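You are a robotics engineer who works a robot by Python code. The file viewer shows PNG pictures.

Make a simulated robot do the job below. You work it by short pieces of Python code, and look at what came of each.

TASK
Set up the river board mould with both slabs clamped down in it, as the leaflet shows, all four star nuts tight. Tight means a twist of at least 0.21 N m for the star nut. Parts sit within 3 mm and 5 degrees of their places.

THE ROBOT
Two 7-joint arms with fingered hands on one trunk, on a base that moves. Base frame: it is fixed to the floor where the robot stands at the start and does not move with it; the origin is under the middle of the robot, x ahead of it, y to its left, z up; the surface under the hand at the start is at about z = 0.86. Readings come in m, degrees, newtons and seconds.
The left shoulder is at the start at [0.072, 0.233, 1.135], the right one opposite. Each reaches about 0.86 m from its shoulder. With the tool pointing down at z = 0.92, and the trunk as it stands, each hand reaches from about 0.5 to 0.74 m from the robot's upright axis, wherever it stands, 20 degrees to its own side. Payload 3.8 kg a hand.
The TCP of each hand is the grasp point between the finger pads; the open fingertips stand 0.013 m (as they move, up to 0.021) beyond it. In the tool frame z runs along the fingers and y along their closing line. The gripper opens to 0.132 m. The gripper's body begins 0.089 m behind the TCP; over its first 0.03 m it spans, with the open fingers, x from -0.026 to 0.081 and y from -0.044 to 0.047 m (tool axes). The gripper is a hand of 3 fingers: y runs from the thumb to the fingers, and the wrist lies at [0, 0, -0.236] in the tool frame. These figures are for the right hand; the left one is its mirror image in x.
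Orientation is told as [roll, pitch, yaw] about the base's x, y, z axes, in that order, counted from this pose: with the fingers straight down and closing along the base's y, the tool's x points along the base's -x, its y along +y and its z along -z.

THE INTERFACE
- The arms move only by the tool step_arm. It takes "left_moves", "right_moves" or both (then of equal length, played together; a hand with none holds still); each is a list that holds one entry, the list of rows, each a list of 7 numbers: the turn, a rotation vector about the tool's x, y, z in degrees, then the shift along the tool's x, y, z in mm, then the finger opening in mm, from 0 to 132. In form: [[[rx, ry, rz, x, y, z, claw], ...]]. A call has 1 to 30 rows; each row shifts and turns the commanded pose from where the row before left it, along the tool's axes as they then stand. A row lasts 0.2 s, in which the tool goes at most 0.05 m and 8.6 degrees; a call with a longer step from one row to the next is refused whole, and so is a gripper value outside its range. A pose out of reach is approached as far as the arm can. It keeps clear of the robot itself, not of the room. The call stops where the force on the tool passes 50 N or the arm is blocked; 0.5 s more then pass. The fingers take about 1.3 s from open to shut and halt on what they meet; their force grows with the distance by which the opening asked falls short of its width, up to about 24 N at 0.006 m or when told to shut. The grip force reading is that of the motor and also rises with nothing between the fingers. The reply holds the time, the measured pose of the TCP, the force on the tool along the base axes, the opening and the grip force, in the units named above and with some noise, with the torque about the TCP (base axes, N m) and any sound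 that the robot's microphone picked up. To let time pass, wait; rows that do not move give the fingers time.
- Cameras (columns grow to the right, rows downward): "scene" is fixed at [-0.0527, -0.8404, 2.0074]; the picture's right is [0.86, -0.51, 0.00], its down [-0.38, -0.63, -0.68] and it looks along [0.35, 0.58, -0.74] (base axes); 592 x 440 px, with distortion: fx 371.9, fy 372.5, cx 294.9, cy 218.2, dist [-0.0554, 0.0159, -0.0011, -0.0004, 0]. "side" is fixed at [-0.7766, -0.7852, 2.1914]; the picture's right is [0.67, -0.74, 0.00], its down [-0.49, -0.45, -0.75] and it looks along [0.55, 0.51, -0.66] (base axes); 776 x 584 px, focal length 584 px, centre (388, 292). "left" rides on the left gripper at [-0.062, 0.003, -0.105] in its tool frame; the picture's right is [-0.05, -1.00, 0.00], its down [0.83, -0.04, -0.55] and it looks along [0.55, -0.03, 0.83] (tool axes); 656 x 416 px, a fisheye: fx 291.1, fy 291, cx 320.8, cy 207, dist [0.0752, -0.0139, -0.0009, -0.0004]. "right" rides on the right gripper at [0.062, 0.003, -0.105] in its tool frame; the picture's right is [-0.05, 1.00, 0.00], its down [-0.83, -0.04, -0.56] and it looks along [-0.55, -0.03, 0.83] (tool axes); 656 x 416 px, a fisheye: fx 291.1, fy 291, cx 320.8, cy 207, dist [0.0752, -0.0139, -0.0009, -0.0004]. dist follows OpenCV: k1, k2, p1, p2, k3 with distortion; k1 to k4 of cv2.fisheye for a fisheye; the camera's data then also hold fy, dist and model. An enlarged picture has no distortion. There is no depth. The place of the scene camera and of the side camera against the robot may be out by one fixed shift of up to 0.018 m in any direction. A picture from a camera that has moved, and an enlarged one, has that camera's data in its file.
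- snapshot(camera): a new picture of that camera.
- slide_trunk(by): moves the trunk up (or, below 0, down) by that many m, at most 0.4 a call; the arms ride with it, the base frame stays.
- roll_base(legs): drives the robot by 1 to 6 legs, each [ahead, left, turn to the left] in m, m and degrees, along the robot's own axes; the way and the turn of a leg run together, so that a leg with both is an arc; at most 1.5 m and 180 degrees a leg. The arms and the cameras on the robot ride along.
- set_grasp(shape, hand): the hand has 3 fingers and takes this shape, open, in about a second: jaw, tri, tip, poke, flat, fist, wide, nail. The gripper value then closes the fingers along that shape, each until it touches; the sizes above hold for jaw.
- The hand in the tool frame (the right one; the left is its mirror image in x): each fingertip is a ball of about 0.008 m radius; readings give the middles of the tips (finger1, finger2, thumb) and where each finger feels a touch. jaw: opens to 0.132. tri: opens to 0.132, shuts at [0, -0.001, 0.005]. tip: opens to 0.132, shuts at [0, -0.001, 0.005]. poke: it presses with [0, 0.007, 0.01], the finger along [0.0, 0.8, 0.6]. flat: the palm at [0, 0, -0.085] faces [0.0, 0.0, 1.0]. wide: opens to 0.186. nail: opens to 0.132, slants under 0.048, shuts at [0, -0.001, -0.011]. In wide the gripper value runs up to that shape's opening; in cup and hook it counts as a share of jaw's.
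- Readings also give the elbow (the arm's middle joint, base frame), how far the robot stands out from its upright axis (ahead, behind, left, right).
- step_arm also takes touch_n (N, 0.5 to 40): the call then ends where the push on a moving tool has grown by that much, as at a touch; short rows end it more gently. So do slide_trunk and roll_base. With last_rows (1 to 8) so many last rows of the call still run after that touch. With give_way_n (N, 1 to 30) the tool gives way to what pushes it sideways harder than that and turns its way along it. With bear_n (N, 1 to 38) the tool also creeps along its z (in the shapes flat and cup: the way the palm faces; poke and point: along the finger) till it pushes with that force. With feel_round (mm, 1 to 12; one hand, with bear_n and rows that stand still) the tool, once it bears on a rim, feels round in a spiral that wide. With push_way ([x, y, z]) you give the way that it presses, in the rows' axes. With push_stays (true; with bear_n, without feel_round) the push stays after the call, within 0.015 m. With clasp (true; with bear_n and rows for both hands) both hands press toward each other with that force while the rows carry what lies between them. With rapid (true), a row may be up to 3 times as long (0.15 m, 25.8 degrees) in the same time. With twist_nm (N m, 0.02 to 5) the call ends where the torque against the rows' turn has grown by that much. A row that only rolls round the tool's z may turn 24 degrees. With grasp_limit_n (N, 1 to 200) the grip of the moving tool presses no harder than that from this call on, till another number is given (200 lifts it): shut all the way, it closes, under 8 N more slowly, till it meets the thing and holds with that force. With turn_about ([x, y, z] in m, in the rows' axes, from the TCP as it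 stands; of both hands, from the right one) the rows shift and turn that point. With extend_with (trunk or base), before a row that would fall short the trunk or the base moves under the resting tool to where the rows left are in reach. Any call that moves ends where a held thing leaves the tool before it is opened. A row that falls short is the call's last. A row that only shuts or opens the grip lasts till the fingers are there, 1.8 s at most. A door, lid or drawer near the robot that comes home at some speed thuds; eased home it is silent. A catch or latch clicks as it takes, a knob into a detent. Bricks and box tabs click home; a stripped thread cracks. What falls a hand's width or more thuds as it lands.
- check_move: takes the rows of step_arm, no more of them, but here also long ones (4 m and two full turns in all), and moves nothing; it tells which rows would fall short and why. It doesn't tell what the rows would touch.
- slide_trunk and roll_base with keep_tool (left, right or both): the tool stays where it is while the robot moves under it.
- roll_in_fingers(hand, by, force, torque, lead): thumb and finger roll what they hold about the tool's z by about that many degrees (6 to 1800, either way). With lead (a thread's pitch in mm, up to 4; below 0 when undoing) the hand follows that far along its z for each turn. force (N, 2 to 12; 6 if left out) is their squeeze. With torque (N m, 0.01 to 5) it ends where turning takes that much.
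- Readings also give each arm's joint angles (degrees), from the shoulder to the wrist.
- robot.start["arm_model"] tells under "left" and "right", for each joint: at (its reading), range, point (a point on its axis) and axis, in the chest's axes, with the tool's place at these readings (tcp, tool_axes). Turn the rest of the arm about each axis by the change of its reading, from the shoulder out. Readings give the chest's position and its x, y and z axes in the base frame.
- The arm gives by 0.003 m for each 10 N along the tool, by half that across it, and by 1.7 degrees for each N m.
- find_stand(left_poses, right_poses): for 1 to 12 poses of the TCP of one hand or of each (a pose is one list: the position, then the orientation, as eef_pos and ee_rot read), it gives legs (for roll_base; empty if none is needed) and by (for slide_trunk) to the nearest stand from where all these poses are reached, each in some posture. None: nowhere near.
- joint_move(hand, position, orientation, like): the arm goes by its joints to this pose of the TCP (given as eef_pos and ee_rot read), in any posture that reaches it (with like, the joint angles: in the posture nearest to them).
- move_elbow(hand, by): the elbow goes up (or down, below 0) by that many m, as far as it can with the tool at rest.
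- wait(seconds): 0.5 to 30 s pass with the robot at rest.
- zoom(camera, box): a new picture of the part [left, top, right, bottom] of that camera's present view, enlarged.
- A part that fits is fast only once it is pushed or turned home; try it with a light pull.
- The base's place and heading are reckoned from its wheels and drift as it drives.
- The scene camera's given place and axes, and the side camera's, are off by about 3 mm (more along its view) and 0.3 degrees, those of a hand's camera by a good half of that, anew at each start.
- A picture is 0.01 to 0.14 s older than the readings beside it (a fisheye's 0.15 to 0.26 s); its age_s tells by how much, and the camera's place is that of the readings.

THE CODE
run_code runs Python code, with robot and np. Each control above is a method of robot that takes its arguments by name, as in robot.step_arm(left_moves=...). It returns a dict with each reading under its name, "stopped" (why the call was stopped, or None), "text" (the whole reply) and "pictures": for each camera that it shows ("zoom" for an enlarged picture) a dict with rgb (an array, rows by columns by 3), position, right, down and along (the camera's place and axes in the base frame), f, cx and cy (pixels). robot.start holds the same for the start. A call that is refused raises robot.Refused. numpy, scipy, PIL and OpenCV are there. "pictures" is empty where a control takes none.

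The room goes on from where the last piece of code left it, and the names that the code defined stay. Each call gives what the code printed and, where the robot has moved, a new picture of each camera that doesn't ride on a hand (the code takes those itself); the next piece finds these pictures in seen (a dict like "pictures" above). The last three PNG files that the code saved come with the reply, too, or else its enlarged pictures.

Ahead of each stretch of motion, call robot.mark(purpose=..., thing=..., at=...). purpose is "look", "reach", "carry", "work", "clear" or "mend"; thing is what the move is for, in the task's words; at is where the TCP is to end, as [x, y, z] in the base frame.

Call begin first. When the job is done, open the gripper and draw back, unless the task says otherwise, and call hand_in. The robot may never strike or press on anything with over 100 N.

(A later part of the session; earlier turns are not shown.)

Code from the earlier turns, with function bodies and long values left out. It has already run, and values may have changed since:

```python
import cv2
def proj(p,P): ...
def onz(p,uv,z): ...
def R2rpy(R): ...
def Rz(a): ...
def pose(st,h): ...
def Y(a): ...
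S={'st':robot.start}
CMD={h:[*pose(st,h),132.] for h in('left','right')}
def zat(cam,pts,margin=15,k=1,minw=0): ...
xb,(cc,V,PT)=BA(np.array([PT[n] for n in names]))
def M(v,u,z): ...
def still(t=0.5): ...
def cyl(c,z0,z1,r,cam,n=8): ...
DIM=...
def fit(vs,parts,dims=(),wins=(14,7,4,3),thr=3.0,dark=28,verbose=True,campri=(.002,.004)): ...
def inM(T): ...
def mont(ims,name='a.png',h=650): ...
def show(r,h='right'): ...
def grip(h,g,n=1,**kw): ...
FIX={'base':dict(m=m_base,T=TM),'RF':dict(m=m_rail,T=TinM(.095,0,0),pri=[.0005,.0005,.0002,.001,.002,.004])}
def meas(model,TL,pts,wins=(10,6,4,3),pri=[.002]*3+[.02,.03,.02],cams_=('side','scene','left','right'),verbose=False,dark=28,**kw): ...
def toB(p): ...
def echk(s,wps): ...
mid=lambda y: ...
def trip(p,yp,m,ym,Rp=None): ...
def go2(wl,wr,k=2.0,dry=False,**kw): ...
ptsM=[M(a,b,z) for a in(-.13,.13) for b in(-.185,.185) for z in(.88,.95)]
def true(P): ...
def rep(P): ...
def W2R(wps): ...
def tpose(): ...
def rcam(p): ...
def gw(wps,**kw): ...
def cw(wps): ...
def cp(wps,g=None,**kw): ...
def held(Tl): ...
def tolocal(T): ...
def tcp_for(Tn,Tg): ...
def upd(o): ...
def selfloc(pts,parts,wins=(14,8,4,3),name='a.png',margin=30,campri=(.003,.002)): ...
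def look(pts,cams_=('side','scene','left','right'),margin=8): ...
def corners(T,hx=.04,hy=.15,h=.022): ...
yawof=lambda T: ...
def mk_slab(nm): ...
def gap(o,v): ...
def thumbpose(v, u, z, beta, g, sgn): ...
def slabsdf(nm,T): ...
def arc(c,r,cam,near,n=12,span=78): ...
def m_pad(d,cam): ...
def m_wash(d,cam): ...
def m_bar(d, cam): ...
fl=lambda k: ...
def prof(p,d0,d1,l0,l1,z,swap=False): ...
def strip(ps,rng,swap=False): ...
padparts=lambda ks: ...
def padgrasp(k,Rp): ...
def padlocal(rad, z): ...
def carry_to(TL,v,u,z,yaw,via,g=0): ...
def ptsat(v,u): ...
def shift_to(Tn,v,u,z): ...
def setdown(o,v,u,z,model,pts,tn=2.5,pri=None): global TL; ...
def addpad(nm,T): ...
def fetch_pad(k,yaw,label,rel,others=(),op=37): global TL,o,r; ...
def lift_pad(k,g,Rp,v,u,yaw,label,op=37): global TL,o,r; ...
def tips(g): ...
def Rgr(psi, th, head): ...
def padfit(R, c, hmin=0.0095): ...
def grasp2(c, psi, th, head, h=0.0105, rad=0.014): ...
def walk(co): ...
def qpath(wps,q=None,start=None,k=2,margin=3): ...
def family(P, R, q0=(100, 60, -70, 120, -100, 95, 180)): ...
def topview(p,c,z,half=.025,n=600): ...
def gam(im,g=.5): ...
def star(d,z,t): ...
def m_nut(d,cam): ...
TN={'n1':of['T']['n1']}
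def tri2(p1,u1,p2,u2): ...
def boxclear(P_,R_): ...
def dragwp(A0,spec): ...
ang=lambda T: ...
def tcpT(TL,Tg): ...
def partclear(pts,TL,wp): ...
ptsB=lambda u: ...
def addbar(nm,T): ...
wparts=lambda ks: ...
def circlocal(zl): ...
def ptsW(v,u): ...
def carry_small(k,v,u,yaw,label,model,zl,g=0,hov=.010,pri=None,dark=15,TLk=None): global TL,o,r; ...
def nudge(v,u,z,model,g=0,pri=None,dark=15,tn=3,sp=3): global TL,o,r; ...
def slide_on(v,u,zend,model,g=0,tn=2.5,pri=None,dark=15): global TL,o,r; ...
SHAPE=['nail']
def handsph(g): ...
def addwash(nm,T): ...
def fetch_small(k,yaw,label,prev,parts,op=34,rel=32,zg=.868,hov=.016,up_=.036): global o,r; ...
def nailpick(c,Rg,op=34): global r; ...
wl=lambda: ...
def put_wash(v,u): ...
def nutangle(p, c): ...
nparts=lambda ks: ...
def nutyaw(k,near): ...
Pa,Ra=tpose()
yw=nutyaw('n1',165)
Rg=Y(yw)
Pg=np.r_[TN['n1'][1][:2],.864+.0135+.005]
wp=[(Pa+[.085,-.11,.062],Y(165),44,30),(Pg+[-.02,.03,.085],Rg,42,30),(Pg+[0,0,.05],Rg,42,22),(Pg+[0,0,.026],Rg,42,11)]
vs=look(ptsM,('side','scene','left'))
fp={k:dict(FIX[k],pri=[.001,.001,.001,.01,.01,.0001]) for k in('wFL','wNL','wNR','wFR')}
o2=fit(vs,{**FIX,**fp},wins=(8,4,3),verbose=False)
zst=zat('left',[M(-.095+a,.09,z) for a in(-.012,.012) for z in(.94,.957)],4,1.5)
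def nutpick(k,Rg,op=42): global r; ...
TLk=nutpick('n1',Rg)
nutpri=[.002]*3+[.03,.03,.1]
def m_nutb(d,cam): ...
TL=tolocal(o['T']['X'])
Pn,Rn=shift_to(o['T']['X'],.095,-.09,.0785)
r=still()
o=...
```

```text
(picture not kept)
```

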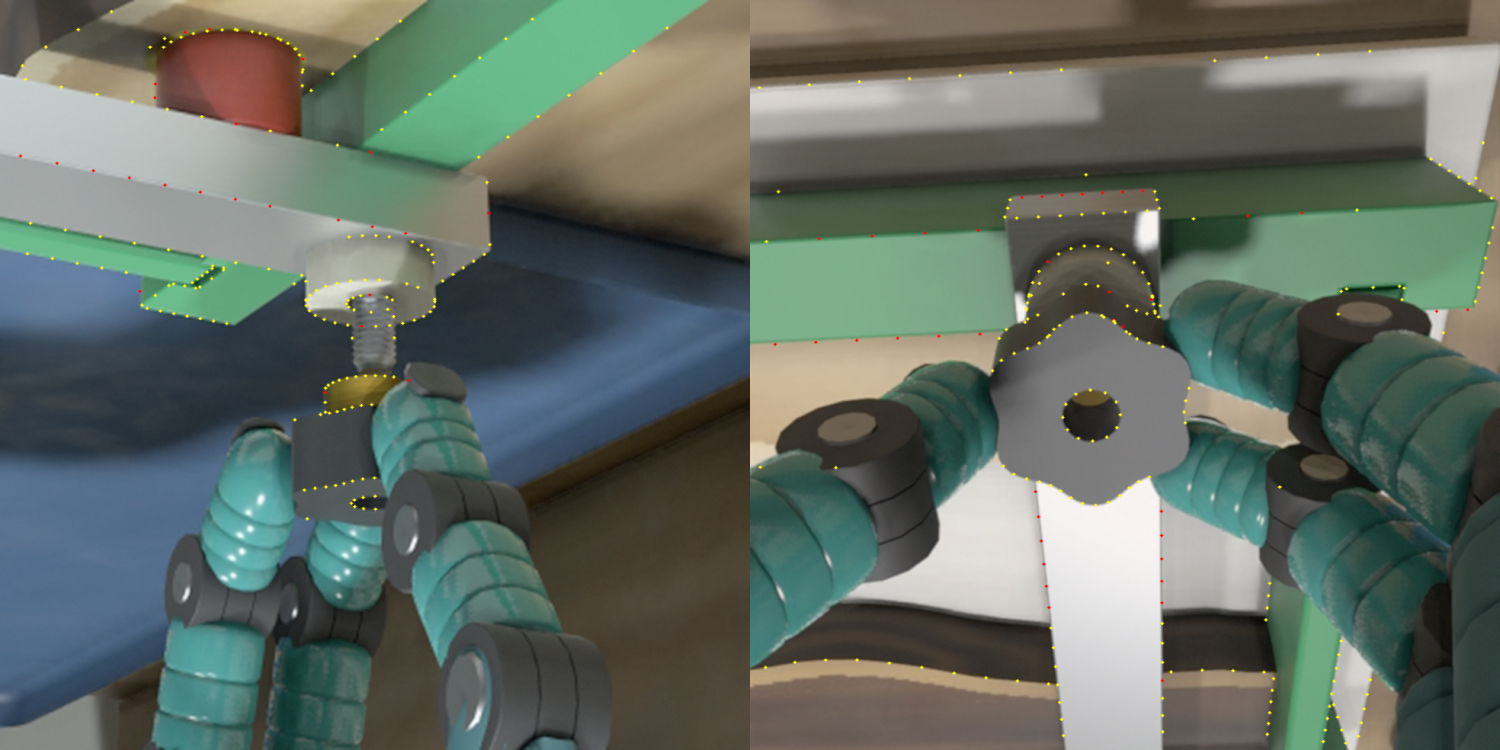

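```python
DIM['nr']=.0084
Tn=o['T']['X'];TL=tolocal(Tn)
P1,R1=shift_to(Tn,.095,-.0899,.076);P2,_=shift_to(Tn,.095,-.09,.066)
r=gw([(P1,R1,0,1.5),(P2,R1,0,2)],k=1,touch_n=3);r=still()
ptsN=lambda v,u:[M(v+a,u+b,z) for a in(-.045,.045) for b in(-.05,.05) for z in(.915,.98)]
o=meas(m_nutb,TL,ptsN(.095,-.09),pri=nutpri,dark=1);print(tolocal(o['T']['X'])[1]);mont([gam(v,.7) for v in o['ov'][2:]],h=650)
```

```text
t=444.8 | pos [0.5875, -0.0503, 0.965] rot [0.1, -0.1, 172.6] F [0.1, -0.8, 1.6] M [0.02, -0.03, -0.03] w 0.0226 gf 8.1 q [109, 42, -65, 97, -84, 98, -8] elbz 1.1544
   > right_touch: [[0.0101, 0.0147, 0.005], [-0.0071, 0.0133, 0.0052], [0.0022, -0.0142, 0.0036]]
   > stopped in row 8 (right hand): the force on the tool changed by as much as was asked; the commanded pose now lies on the row's line, as far along as the tool got
part in mould (array([ 95.3 , -90.34,  67.84]), array([ 0.26,  0.13, 59.28]))
[ 0.0012 -0.0008  0.0169]
at 445 s; pictures: scene, side, t.png, a.png
```

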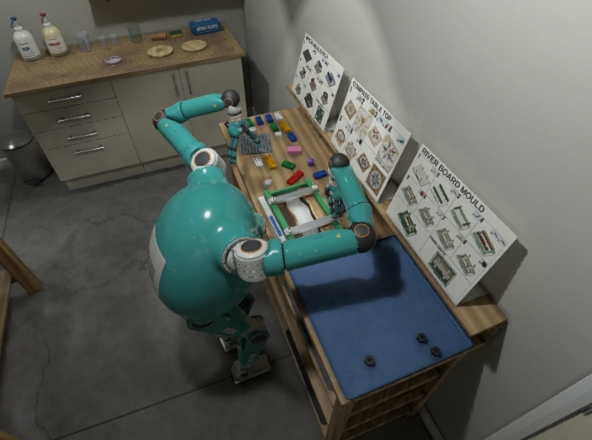

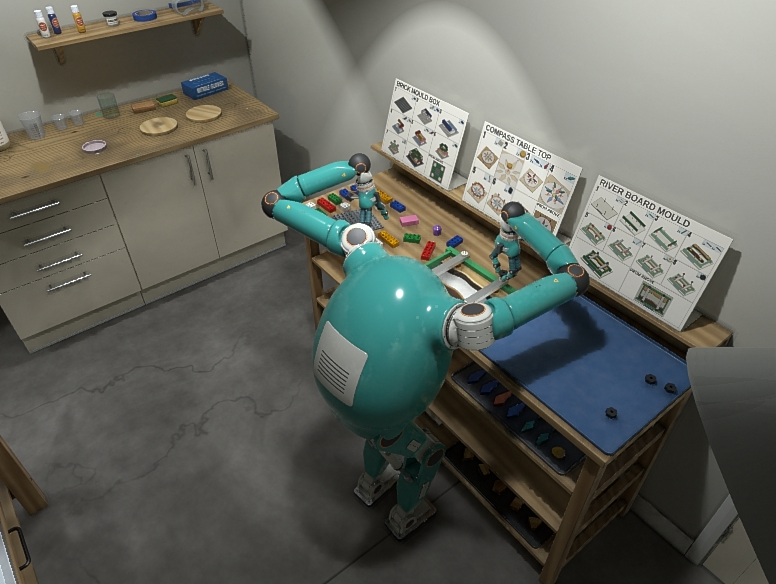

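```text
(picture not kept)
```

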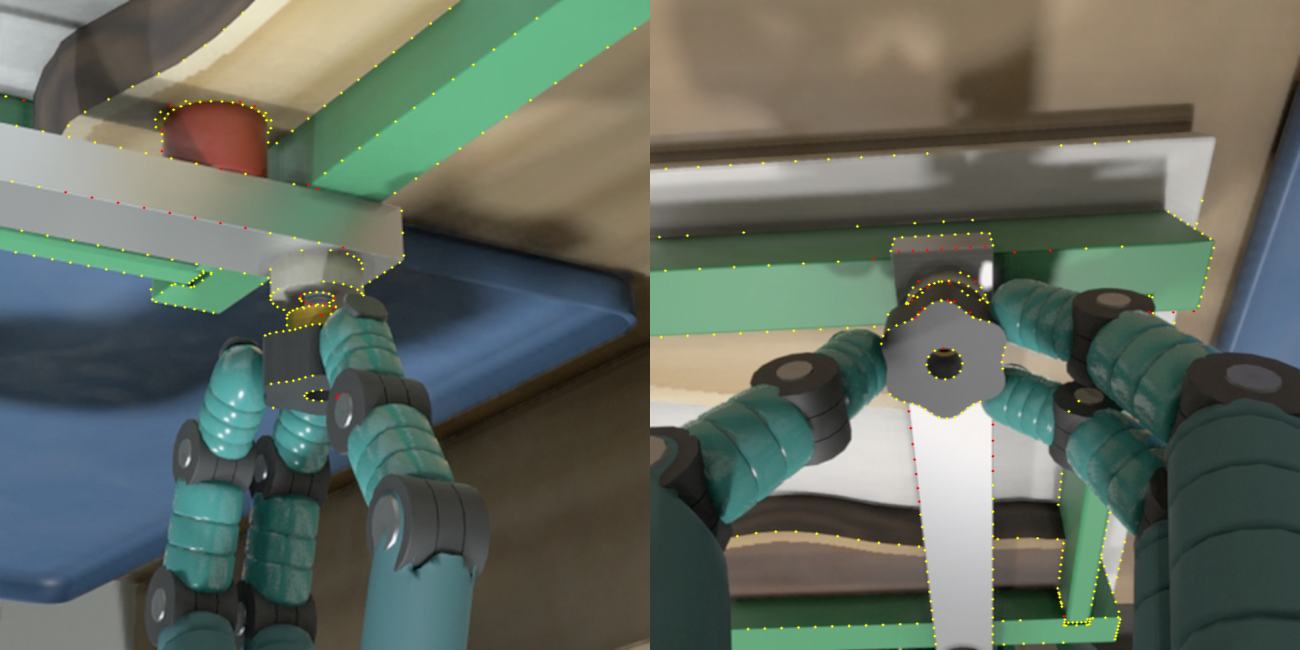

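```python
P,R=tpose()
robot.mark(purpose='work',thing='first star nut, screw down',at=list(rep(P-[0,0,.0048])))
r=robot.roll_in_fingers(hand='right',by=360,force=6,torque=.3,lead=1.25);show(r);print(r['text'][-700:])
def sync():
    P,R=pose(S['st'],'right');CMD['right']=[P,R,S['st']['right_grip_width']*1000]
sync();r=still()
def nutmeas(v,u,z,cams_=('side','scene','left','right')):
    global o
    vs=look(ptsN(v,u),cams_);best=None
    pv=vs[-1][1];t=np.linspace(0,2*np.pi,96,endpoint=False);g_=cv2.GaussianBlur(gam(pv['rgb']).astype(np.float32).mean(2),(0,0),1.5)
    from scipy.ndimage import map_coordinates
    q,tg=star(DIM,.019,t);n_=np.c_[tg[:,1],-tg[:,0],0*t]
    for a in range(0,60,4):
      for dx in(-.002,-.001,0,.001,.002):
        for dy in(-.001,0,.001):
            f_=lambda s:map_coordinates(g_,proj(pv,(q+s*n_)@Rz(a).T+M(v+dx,u+dy,.88+z))[:,::-1].T,order=1)
            sc_=np.sqrt(np.abs(f_(.0005)-f_(-.0005))).mean()
            if best is None or sc_>best[0]: best=(sc_,a)
    o=fit(vs,{**FIX,'X':dict(m=m_nutb,T=(Rz(best[1]),M(v,u,.88+z)),pri=[.001,.001,.002,.03,.03,.1],dark=1)},wins=(16,8,4,3),verbose=False)
    if 'right' in cams_: upd(o)
    print('nut',inM(o['T']['X']),'local',tolocal(o['T']['X'])[1]);return o
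o=nutmeas(.095,-.09,.0665);mont([gam(v,.7) for v in o['ov'][2:]],h=650)
```

```text
t=472.4 | pos [0.5874, -0.0506, 0.9629] rot [-0.1, -0.4, 172.2] F [-0.4, -0.7, 0.4] M [-0.01, -0.01, 0.01] w 0.0307 gf 0.0 q [107, 41, -62, 97, -86, 100, -8] elbz 1.1413
   > fingers rolled: 360.0
   > strokes: 4
force: [-0.4, -0.7, 0.4]
right_mean force: [-0.32, 0.4, 0.11]
right_moment: [-0.01, -0.01, 0.01]
right_grip_width: 0.0307
right_finger_force: 0.0
right_shape: tip
right_fingertips: [[0.0121, 0.0237, 0.0052], [-0.0122, 0.0243, 0.0051], [-0.0002, -0.0249, 0.0049]]
right_joint angles: [107.0, 41.9, -62.0, 97.4, -86.4, 100.9, -8.5]
right_elbow: [0.4764, -0.3213, 1.1413]
trunk travel left (down, up): [-0.415, 0.067]
robot x, y, heading: [0.1222, 0.0216, -5.7]
stands out: [0.559, 0.28, 0.614, 0.374]
chest position: [0.1505, 0.0192, 1.1163]
chest axes: [[0.9253, -0.0867, -0.3692], [0.0933, 0.9956, 0.0], [0.3676, -0.0344, 0.9294]]
stops so far: 1, the hardest at 52 N
fingers rolled: 360.0
strokes: 4
nut (array([ 95.27, -90.25,  66.65]), array([0.13, 0.16, 8.34])) local [ 0.0015 -0.0007  0.0163]
at 473 s; pictures: scene, side, a.png
```

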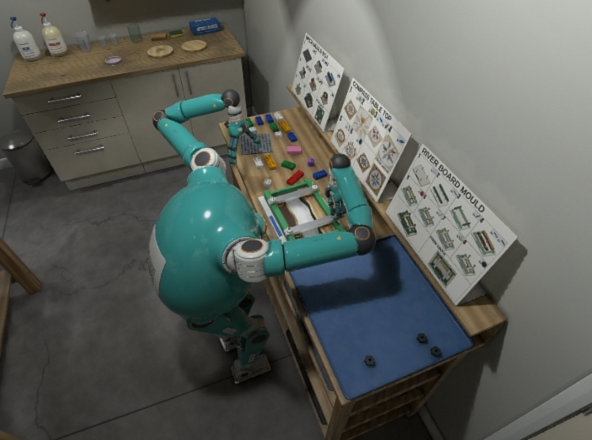

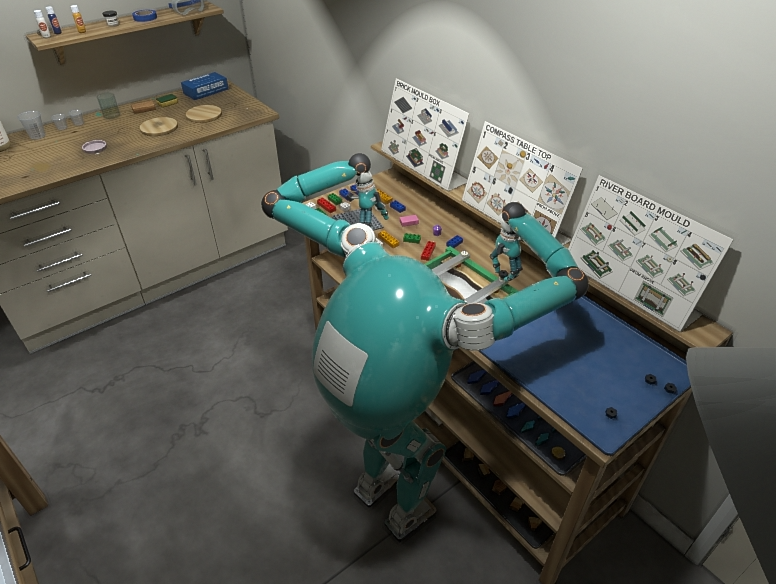

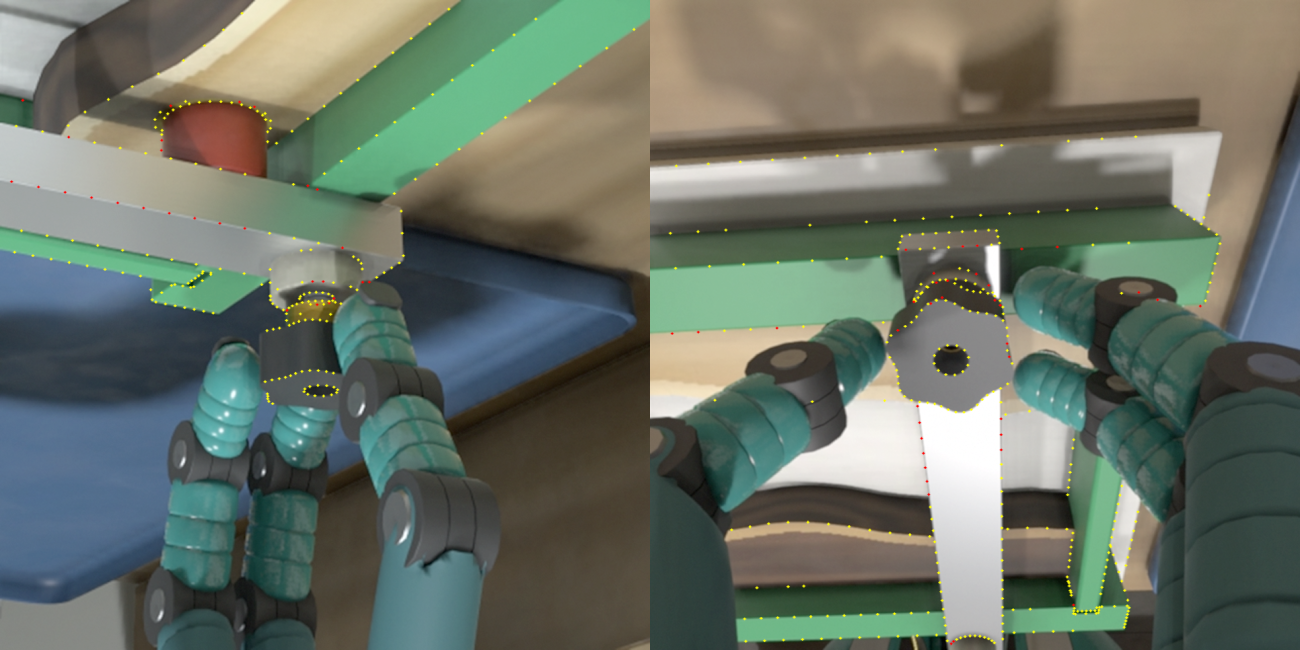

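```python
def rollrows(deg,g,top=24.):
    n=int(np.ceil(abs(deg)/top+1));w=np.ones(n);w[0]=w[-1]=.5 if n>2 else 1
    return [[0,0,float(a),0,0,0,g] for a in w/w.sum()*deg]
def rows(rw,quiet=False,**kw):
    r=robot.step_arm(right_moves=[rw],**kw);S['st']=r
    if not quiet or r['stopped']: show(r)
    P,R=pose(r,'right');CMD['right']=[P,R,rw[-1][6]];return r
def rewind(deg,shift=(0,0,0),g=38):
    # open, centre on the nut (shift in mm, tool axes) and wind the wrist back
    sh=[float(a) for a in shift]
    rw=[[0,0,0,0,0,0,g],[0,0,-8.,*sh,g]]+rollrows(-(deg-8),g)
    t=robot.check_move(right_moves=[rw])['text'].split('\n')[0];assert 'every row' in t,t
    return rows(rw)
L=tolocal(o['T']['X'])[1];y0=R2rpy(tpose()[1])[2]%360;y1=ang(o['T']['X'])+120;y1+=60*np.round((292-y1)/60);print(y0,y1)
r=rewind(y1-y0,(L[0]*1000+.4,L[1]*1000+.3,L[2]*1000-18.0+.5))
r=still();o=nutmeas(.095,-.09,.0666);mont([gam(v,.7) for v in o['ov'][2:]],h=650)
```

```text
171.83 300.58291758831274
t=475.4 | pos [0.589, -0.0511, 0.9663] rot [-0.3, 0.2, -58.6] F [0.3, 0.2, -0.4] M [0.0, 0.01, -0.03] w 0.0362 gf 0.2 q [106, 41, -61, 96, -86, 101, -137] elbz 1.1404
nut (array([ 95.45, -89.97,  66.61]), array([0.03, 0.12, 8.34])) local [-0.0008 -0.0007  0.0209]
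at 476 s; pictures: scene, side, a.png
```

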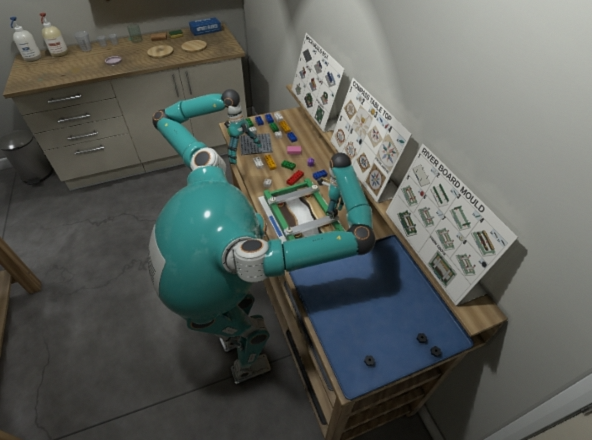

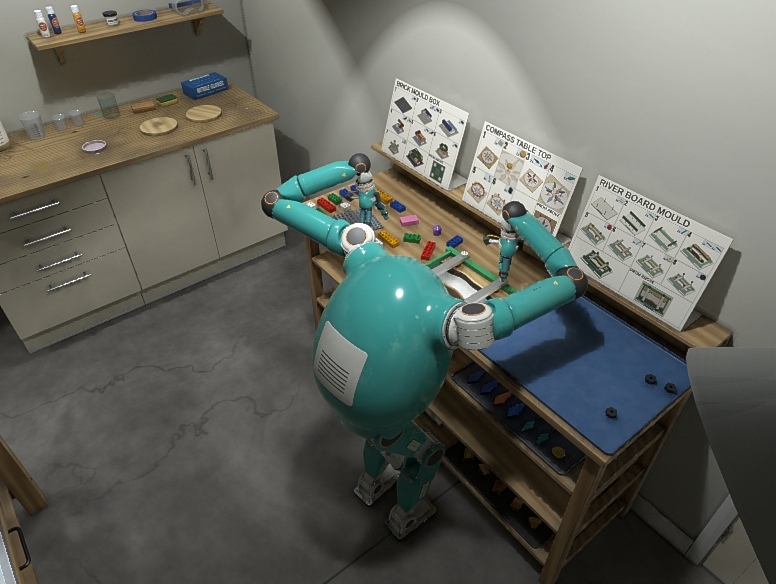

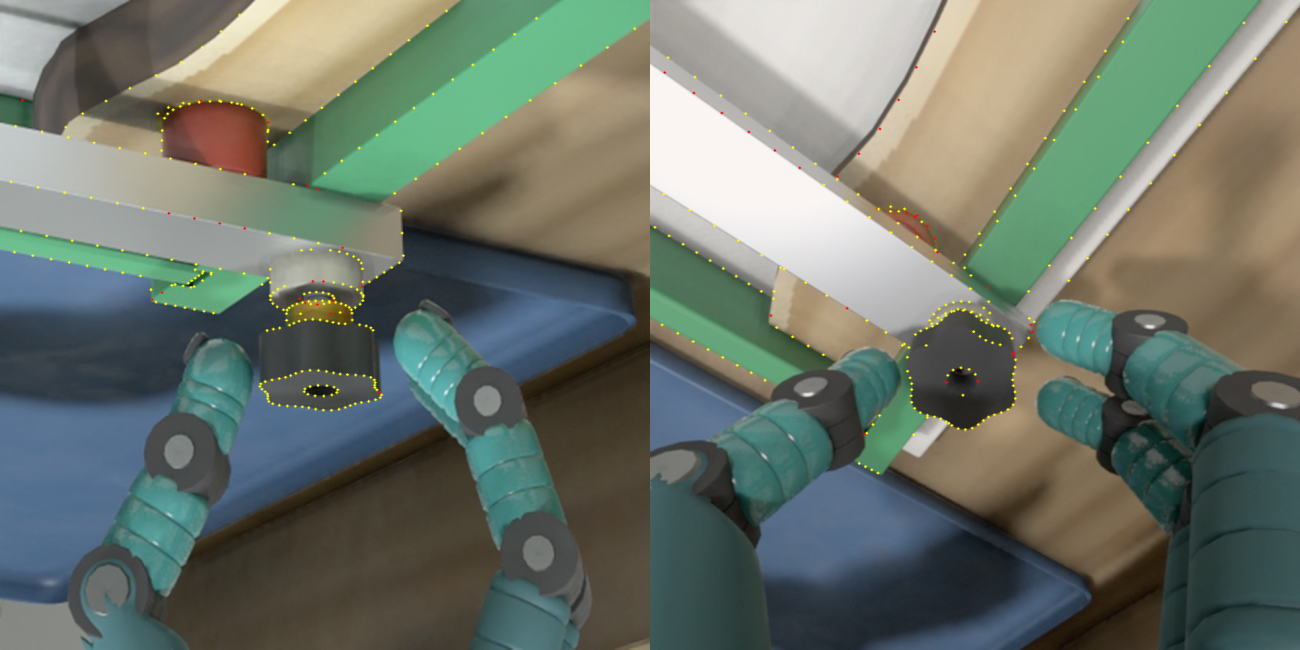

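```python
def stroke(deg,shift=None,lim=8,tw=.1):
    rw=([[0,0,0,*[float(a) for a in shift],32]] if shift is not None else [])+[[0,0,0,0,0,0,0]]
    rows(rw,grasp_limit_n=lim,quiet=True)
    rw=rollrows(deg,0);t=robot.check_move(right_moves=[rw])['text'].split('\n')[0];assert 'every row' in t,t
    return rows(rw,twist_nm=tw)
r=stroke(240,(-.4,-.4,2.6));r=still();show(r);o=nutmeas(.095,-.09,.0658);mont([gam(v,.7) for v in o['ov'][2:]],h=650)
```

```text
t=480.1 | pos [0.5878, -0.0515, 0.9633] rot [0.4, 0.2, 61.1] F [-5.3, 0.8, -0.7] M [0.01, 0.03, 0.04] w 0.0234 gf 8.2 q [111, 43, -69, 97, -82, 95, 102] elbz 1.1689
   > right_touch: [[0.0091, 0.0109, 0.0057], [-0.0082, 0.0124, 0.0049], [0.0005, -0.0148, 0.0037]]
t=480.6 | pos [0.5878, -0.0515, 0.9633] rot [0.4, 0.2, 61.1] F [-6.2, 0.0, 0.3] M [0.05, 0.02, 0.03] w 0.0234 gf 8.0 q [111, 43, -69, 97, -82, 95, 102] elbz 1.1689
   > right_touch: [[0.0091, 0.0119, 0.0052], [-0.0081, 0.0116, 0.0048], [0.0002, -0.0154, 0.0038]]
nut (array([ 95.29, -90.12,  65.85]), array([ 0.  ,  0.22, 19.91])) local [-0.0006 -0.0009  0.0173]
at 481 s; pictures: scene, side, a.png
```

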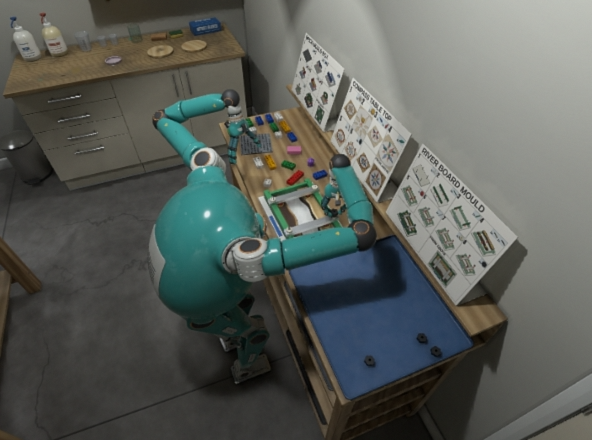

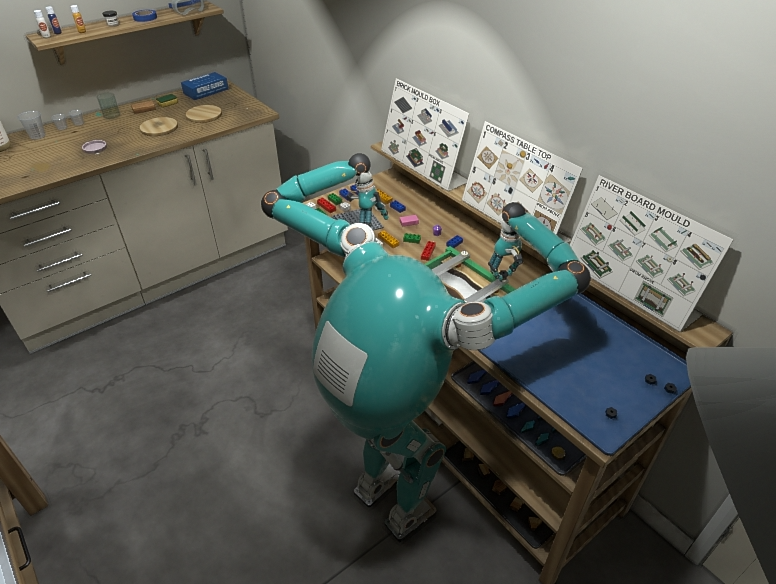

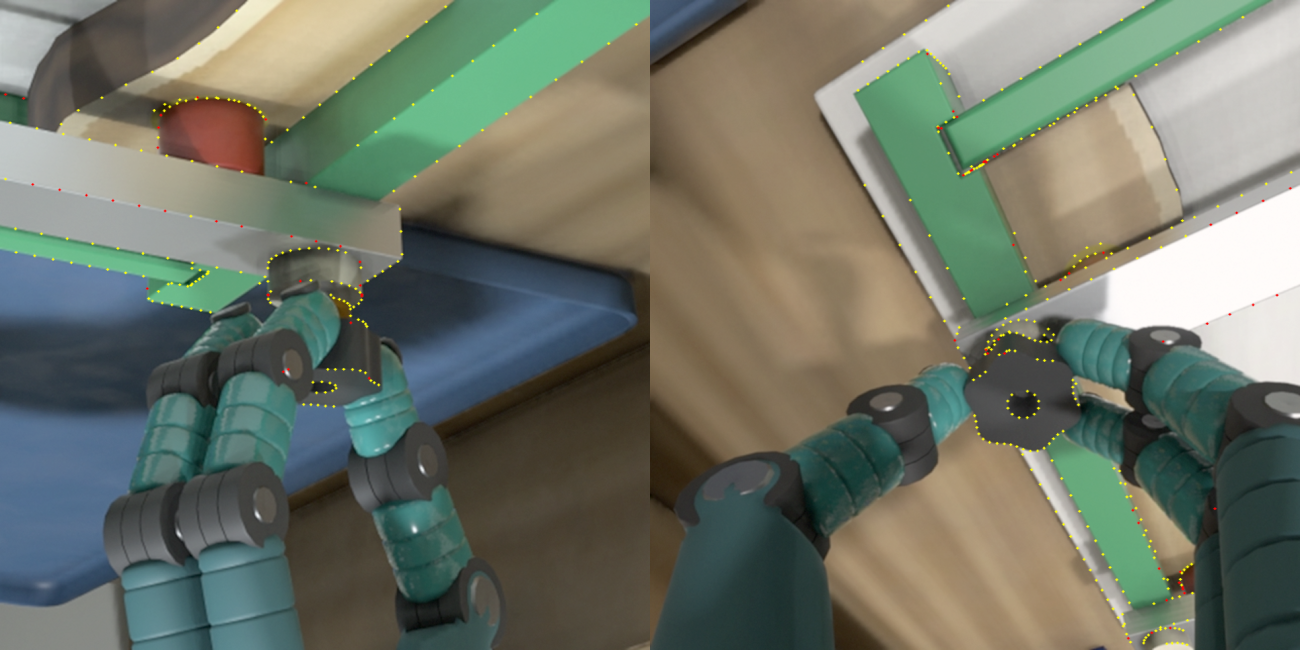

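```python
def baseshift():
    vs=look(ptsM,('side','scene'));of=fit(vs,FIX,wins=(8,4,3),campri=(.002,.002),verbose=False)
    out=[]
    for (c,p),q in zip(vs,of['ps']):
        for s in([.095,.09],[-.095,.09],[.095,-.09],[-.095,-.09]):
            X_=M(*s,.92);out.append(((onz(p,proj(q,X_[None])[0],.92)-X_)[:2]*1000).round(1))
        print(c,out[-4:])
    return vs
vsb=baseshift()
# the same for the pictures taken before the first nut
for (c,p),q in zip([(c,None) for c in('side','scene')],o2['ps']): pass
print(o2['cam'])
```

```text
side [array([-0.1,  0.1]), array([-0.1,  0.2]), array([-0.1,  0. ]), array([-0.1,  0. ])]
scene [array([-0. ,  0.4]), array([-0.1,  0.5]), array([-0.1,  0.2]), array([-0.2,  0.3])]
{'left': array([-0.0001,  0.0004, -0.0005, -0.0012, -0.001 ,  0.0002]), 'scene': array([-0.0007,  0.0012, -0.0003, -0.0008, -0.0007, -0.0004]), 'side': array([-0.0009,  0.0016, -0.0006, -0.0004, -0.0006, -0.0007])}
at 481 s; pictures: 1415_zoom.png, 1417_zoom.png
```

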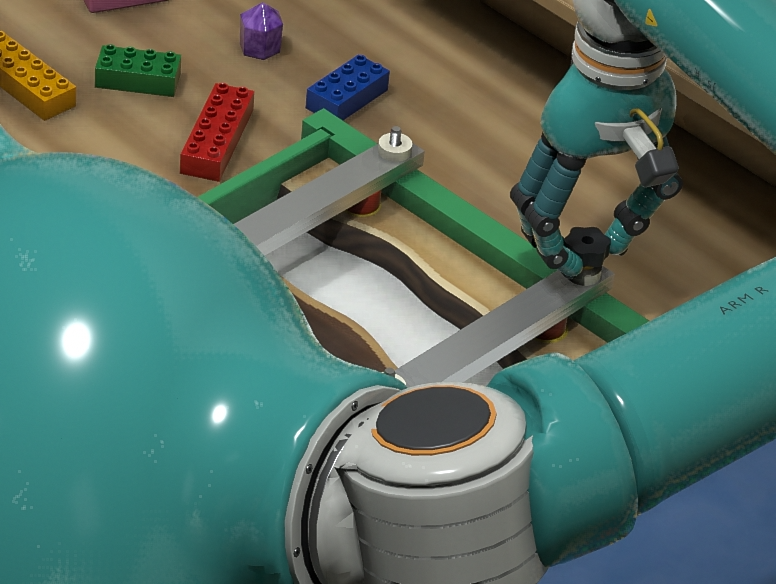

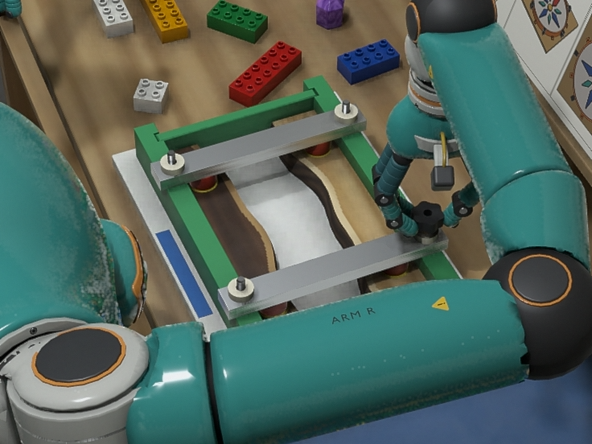

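```python
def cycle(deg=240,dz=.8,**kw):
    rewind(deg,(0,0,0)) if False else None
    rw=[[0,0,0,0,0,0,38]]+rollrows(-deg,38)
    t=robot.check_move(right_moves=[rw])['text'].split('\n')[0];assert 'every row' in t,t
    rows(rw,quiet=True)
    return stroke(deg,(0,0,dz),**kw)
for i in range(3):
    r=cycle()
    if r['stopped']: break
r=still();show(r);o=nutmeas(.095,-.09,.0636);mont([gam(v,.7) for v in o['ov'][2:]],h=650)
```

```text
t=489.3 | pos [0.5887, -0.0511, 0.9605] rot [0.6, 0.2, 60.9] F [-5.0, 0.5, -0.2] M [-0.01, 0.05, 0.03] w 0.0236 gf 8.0 q [110, 43, -68, 97, -82, 95, 102] elbz 1.165
   > right_touch: [[0.008, 0.0128, 0.0049], [-0.0087, 0.0121, 0.0052], [-0.0004, -0.0151, 0.0037]]
t=498.2 | pos [0.5885, -0.0494, 0.9592] rot [0.6, 0.1, 60.7] F [-3.9, 2.2, -0.2] M [0.03, 0.02, 0.02] w 0.0234 gf 7.6 q [110, 43, -68, 97, -83, 96, 102] elbz 1.1619
   > right_touch: [[0.0076, 0.0125, 0.0053], [-0.0092, 0.0111, 0.006], [0.0, -0.0154, 0.0043]]
t=506.1 | pos [0.5888, -0.0497, 0.9601] rot [0.5, 0.2, 61.1] F [-2.6, 1.3, 0.6] M [0.0, 0.02, 0.02] w 0.0222 gf 8.0 q [109, 42, -66, 97, -84, 97, 102] elbz 1.1543
   > right_touch: [[0.0088, 0.0132, 0.0051], [-0.0092, 0.0113, 0.0058], [0.0002, -0.0147, 0.0039]]
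t=506.6 | pos [0.5889, -0.0497, 0.9601] rot [0.5, 0.2, 61.1] F [-2.6, 2.3, 0.2] M [0.0, -0.01, 0.01] w 0.0222 gf 8.7 q [109, 42, -66, 97, -84, 97, 102] elbz 1.1543
   > right_touch: [[0.0077, 0.0128, 0.0048], [-0.0092, 0.0108, 0.0059], [0.0002, -0.015, 0.0038]]
nut (array([ 95.29, -90.28,  63.35]), array([ 0.1 ,  0.29, 25.34])) local [ 0.0012 -0.0008  0.017 ]
at 507 s; pictures: scene, side, a.png
```

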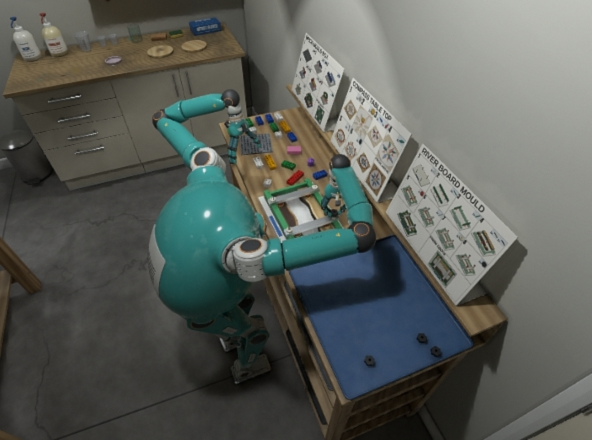

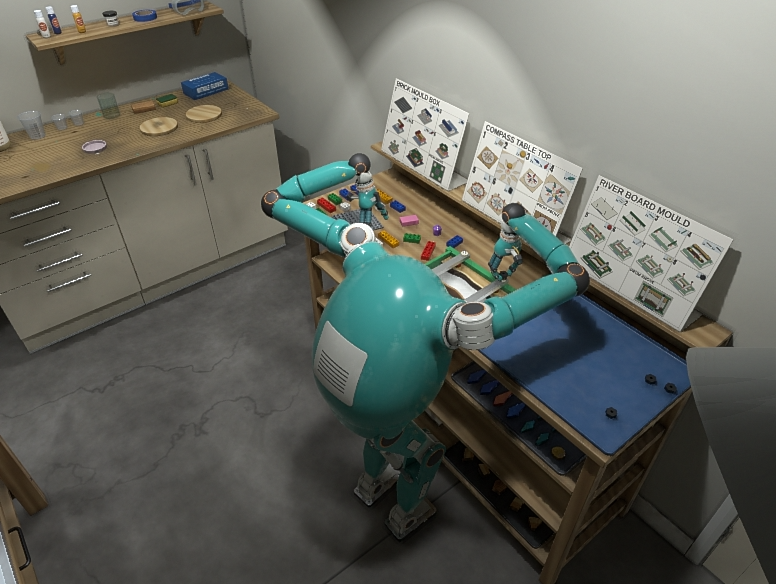

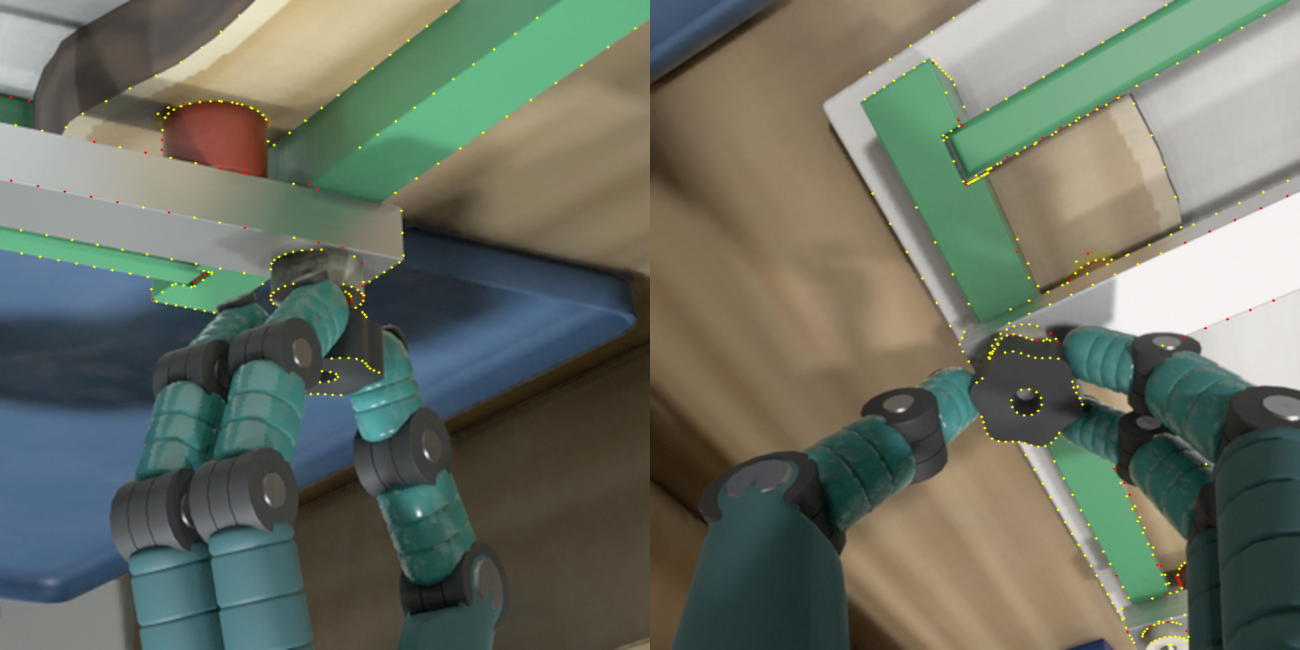

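```python
rw=[[0,0,0,0,0,0,38]]+rollrows(-240,38);rows(rw,quiet=True)
rows([[0,0,0,0,0,.8,32],[0,0,0,0,0,0,0]],grasp_limit_n=8)
r=rows([[0,0,6,0,0,0,0]]+[[0,0,11,0,0,0,0]]*20,twist_nm=.1)
r=still();show(r);print([l for l in r['text'].split('\n') if 'moment' in l or 'mean' in l]);o=nutmeas(.095,-.09,.063);mont([gam(v,.7) for v in o['ov'][2:]],h=650)
```

```text
t=511.7 | pos [0.5901, -0.0513, 0.9595] rot [-0.3, 0.0, -59.1] F [0.9, 0.5, 0.0] M [0.04, -0.02, -0.02] w 0.0229 gf 5.4 q [106, 41, -61, 97, -87, 101, -137] elbz 1.1368
   > right_touch: [[0.0079, 0.0107, 0.0058], [-0.008, 0.0096, 0.0062], [0.0, -0.0172, 0.0044]]
t=516.2 | pos [0.5863, -0.0504, 0.9588] rot [0.7, 0.0, 98.8] F [-2.0, -0.9, 0.0] M [0.01, -0.04, 0.01] w 0.0241 gf 7.9 q [108, 42, -66, 97, -84, 97, 64] elbz 1.1577
   > right_touch: [[0.008, 0.0118, 0.0048], [-0.0089, 0.0111, 0.0045], [0.0021, -0.0161, 0.0041]]
   > stopped in row 20 (right hand): the torque grew by the amount asked; the commanded pose is now the measured one
t=516.7 | pos [0.5861, -0.0505, 0.9589] rot [0.8, -0.1, 99.0] F [-2.0, 0.0, 0.8] M [0.01, -0.01, 0.04] w 0.0239 gf 8.0 q [108, 42, -66, 97, -84, 97, 64] elbz 1.1577
   > right_touch: [[0.0087, 0.0116, 0.0051], [-0.0092, 0.0104, 0.006], [0.0007, -0.0164, 0.0042]]
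['left_mean force: [-0.44, -0.39, 0.2]', 'left_moment: [0.0, 0.01, 0.0]', 'right_mean force: [-2.35, -0.37, 0.15]', 'right_moment: [0.01, -0.01, 0.04]']
nut (array([ 95.28, -90.18,  62.71]), array([0.01, 0.04, 5.99])) local [ 0.0012 -0.0033  0.0158]
at 517 s; pictures: scene, side, a.png
```

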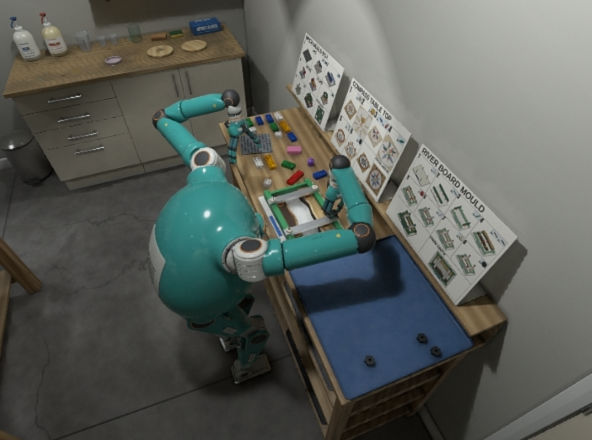

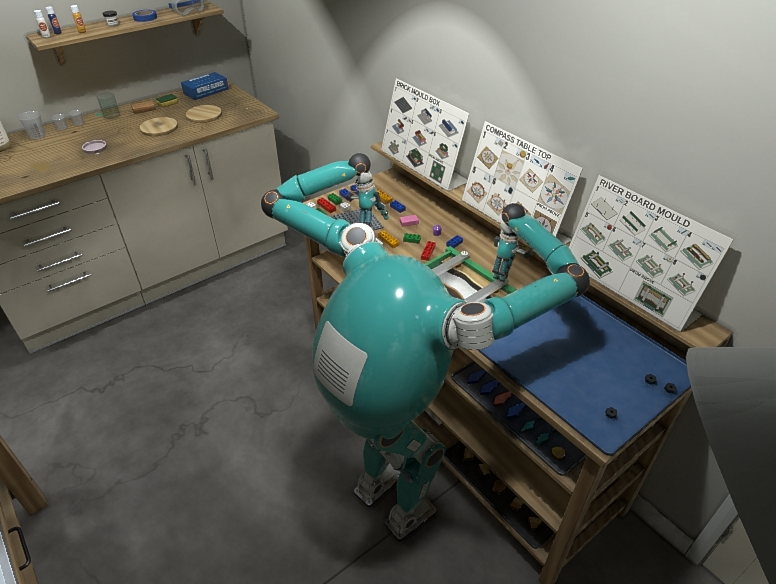

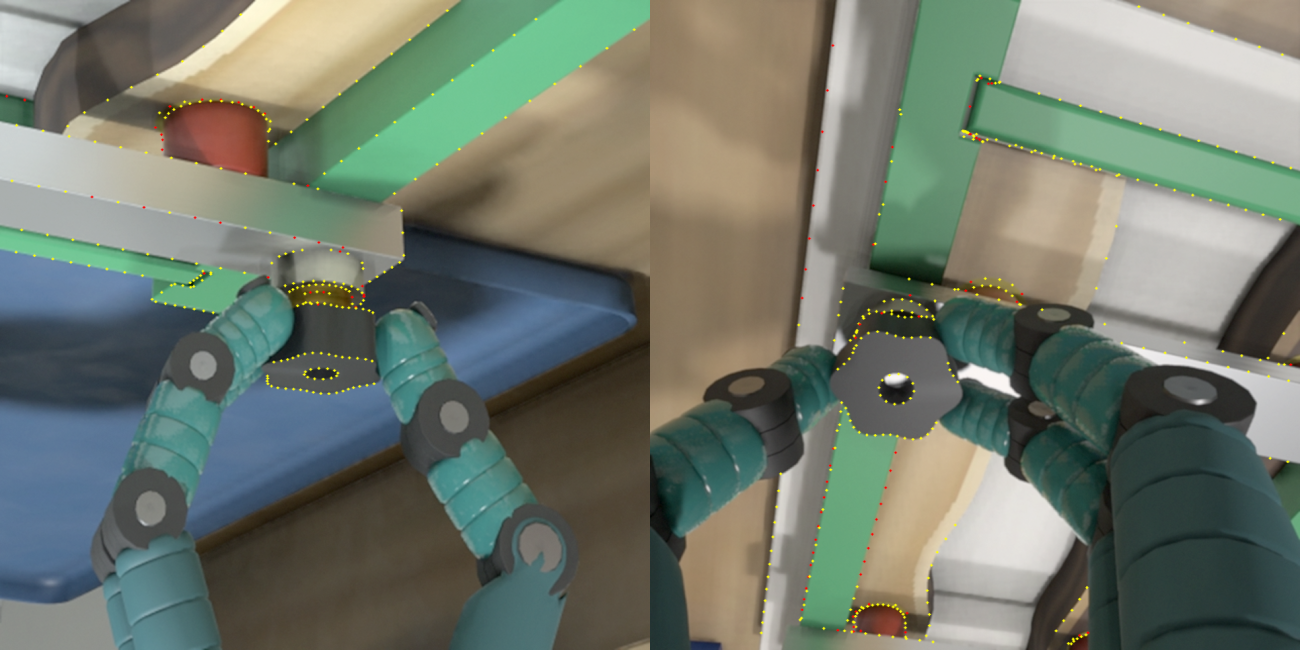

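```python
a0=inM(o['T']['X'])[1][2];y0=r['right_ee_rot'][2]
robot.mark(purpose='work',thing='first star nut, tighten',at=list(pose(r,'right')[0]))
r=rows([[0,0,0,0,0,0,0]]*2,grasp_limit_n=22)
r=rows([[0,0,2.5,0,0,0,0]]*30,twist_nm=.3)
r=still();show(r);print('hand turned',y0-r['right_ee_rot'][2]);o=nutmeas(.095,-.09,.0626);print('nut turned (mod 60)',(a0-inM(o['T']['X'])[1][2])%60);mont([gam(v,.7) for v in o['ov'][2:]],h=650)
```

```text
t=517.3 | pos [0.5862, -0.0505, 0.9589] rot [0.8, -0.1, 99.0] F [-2.8, -0.6, -0.4] M [0.02, 0.01, 0.05] w 0.022 gf 22.0 q [108, 42, -66, 97, -84, 97, 64] elbz 1.1577
   > right_touch: [[0.009, 0.0107, 0.0056], [-0.0086, 0.0107, 0.0056], [-0.0007, -0.0165, 0.0033]]
t=524.9 | pos [0.5865, -0.0499, 0.9589] rot [0.8, 0.1, 64.8] F [-0.5, 0.6, 0.0] M [0.0, 0.01, 0.31] w 0.022 gf 22.1 q [109, 43, -67, 97, -83, 96, 98] elbz 1.1569
   > right_touch: [[0.0081, 0.012, 0.0051], [-0.0091, 0.0124, 0.005], [0.0003, -0.0163, 0.0036]]
   > stopped in row 15 (right hand): the torque grew by the amount asked; the commanded pose is now the measured one
t=525.4 | pos [0.5865, -0.0499, 0.9588] rot [0.8, 0.1, 64.8] F [-0.8, 0.0, 0.0] M [-0.03, -0.03, 0.27] w 0.022 gf 21.7 q [109, 43, -67, 97, -83, 96, 98] elbz 1.1569
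   > right_touch: [[0.0081, 0.0118, 0.0057], [-0.0091, 0.0118, 0.0056], [0.0014, -0.0155, 0.0042]]
hand turned 34.2
nut (array([ 95.25, -90.22,  62.69]), array([ 0.12,  0.25, 37.25])) local [-0.0007 -0.0024  0.016 ]
nut turned (mod 60) 28.740000000000002
at 525 s; pictures: scene, side, a.png
```

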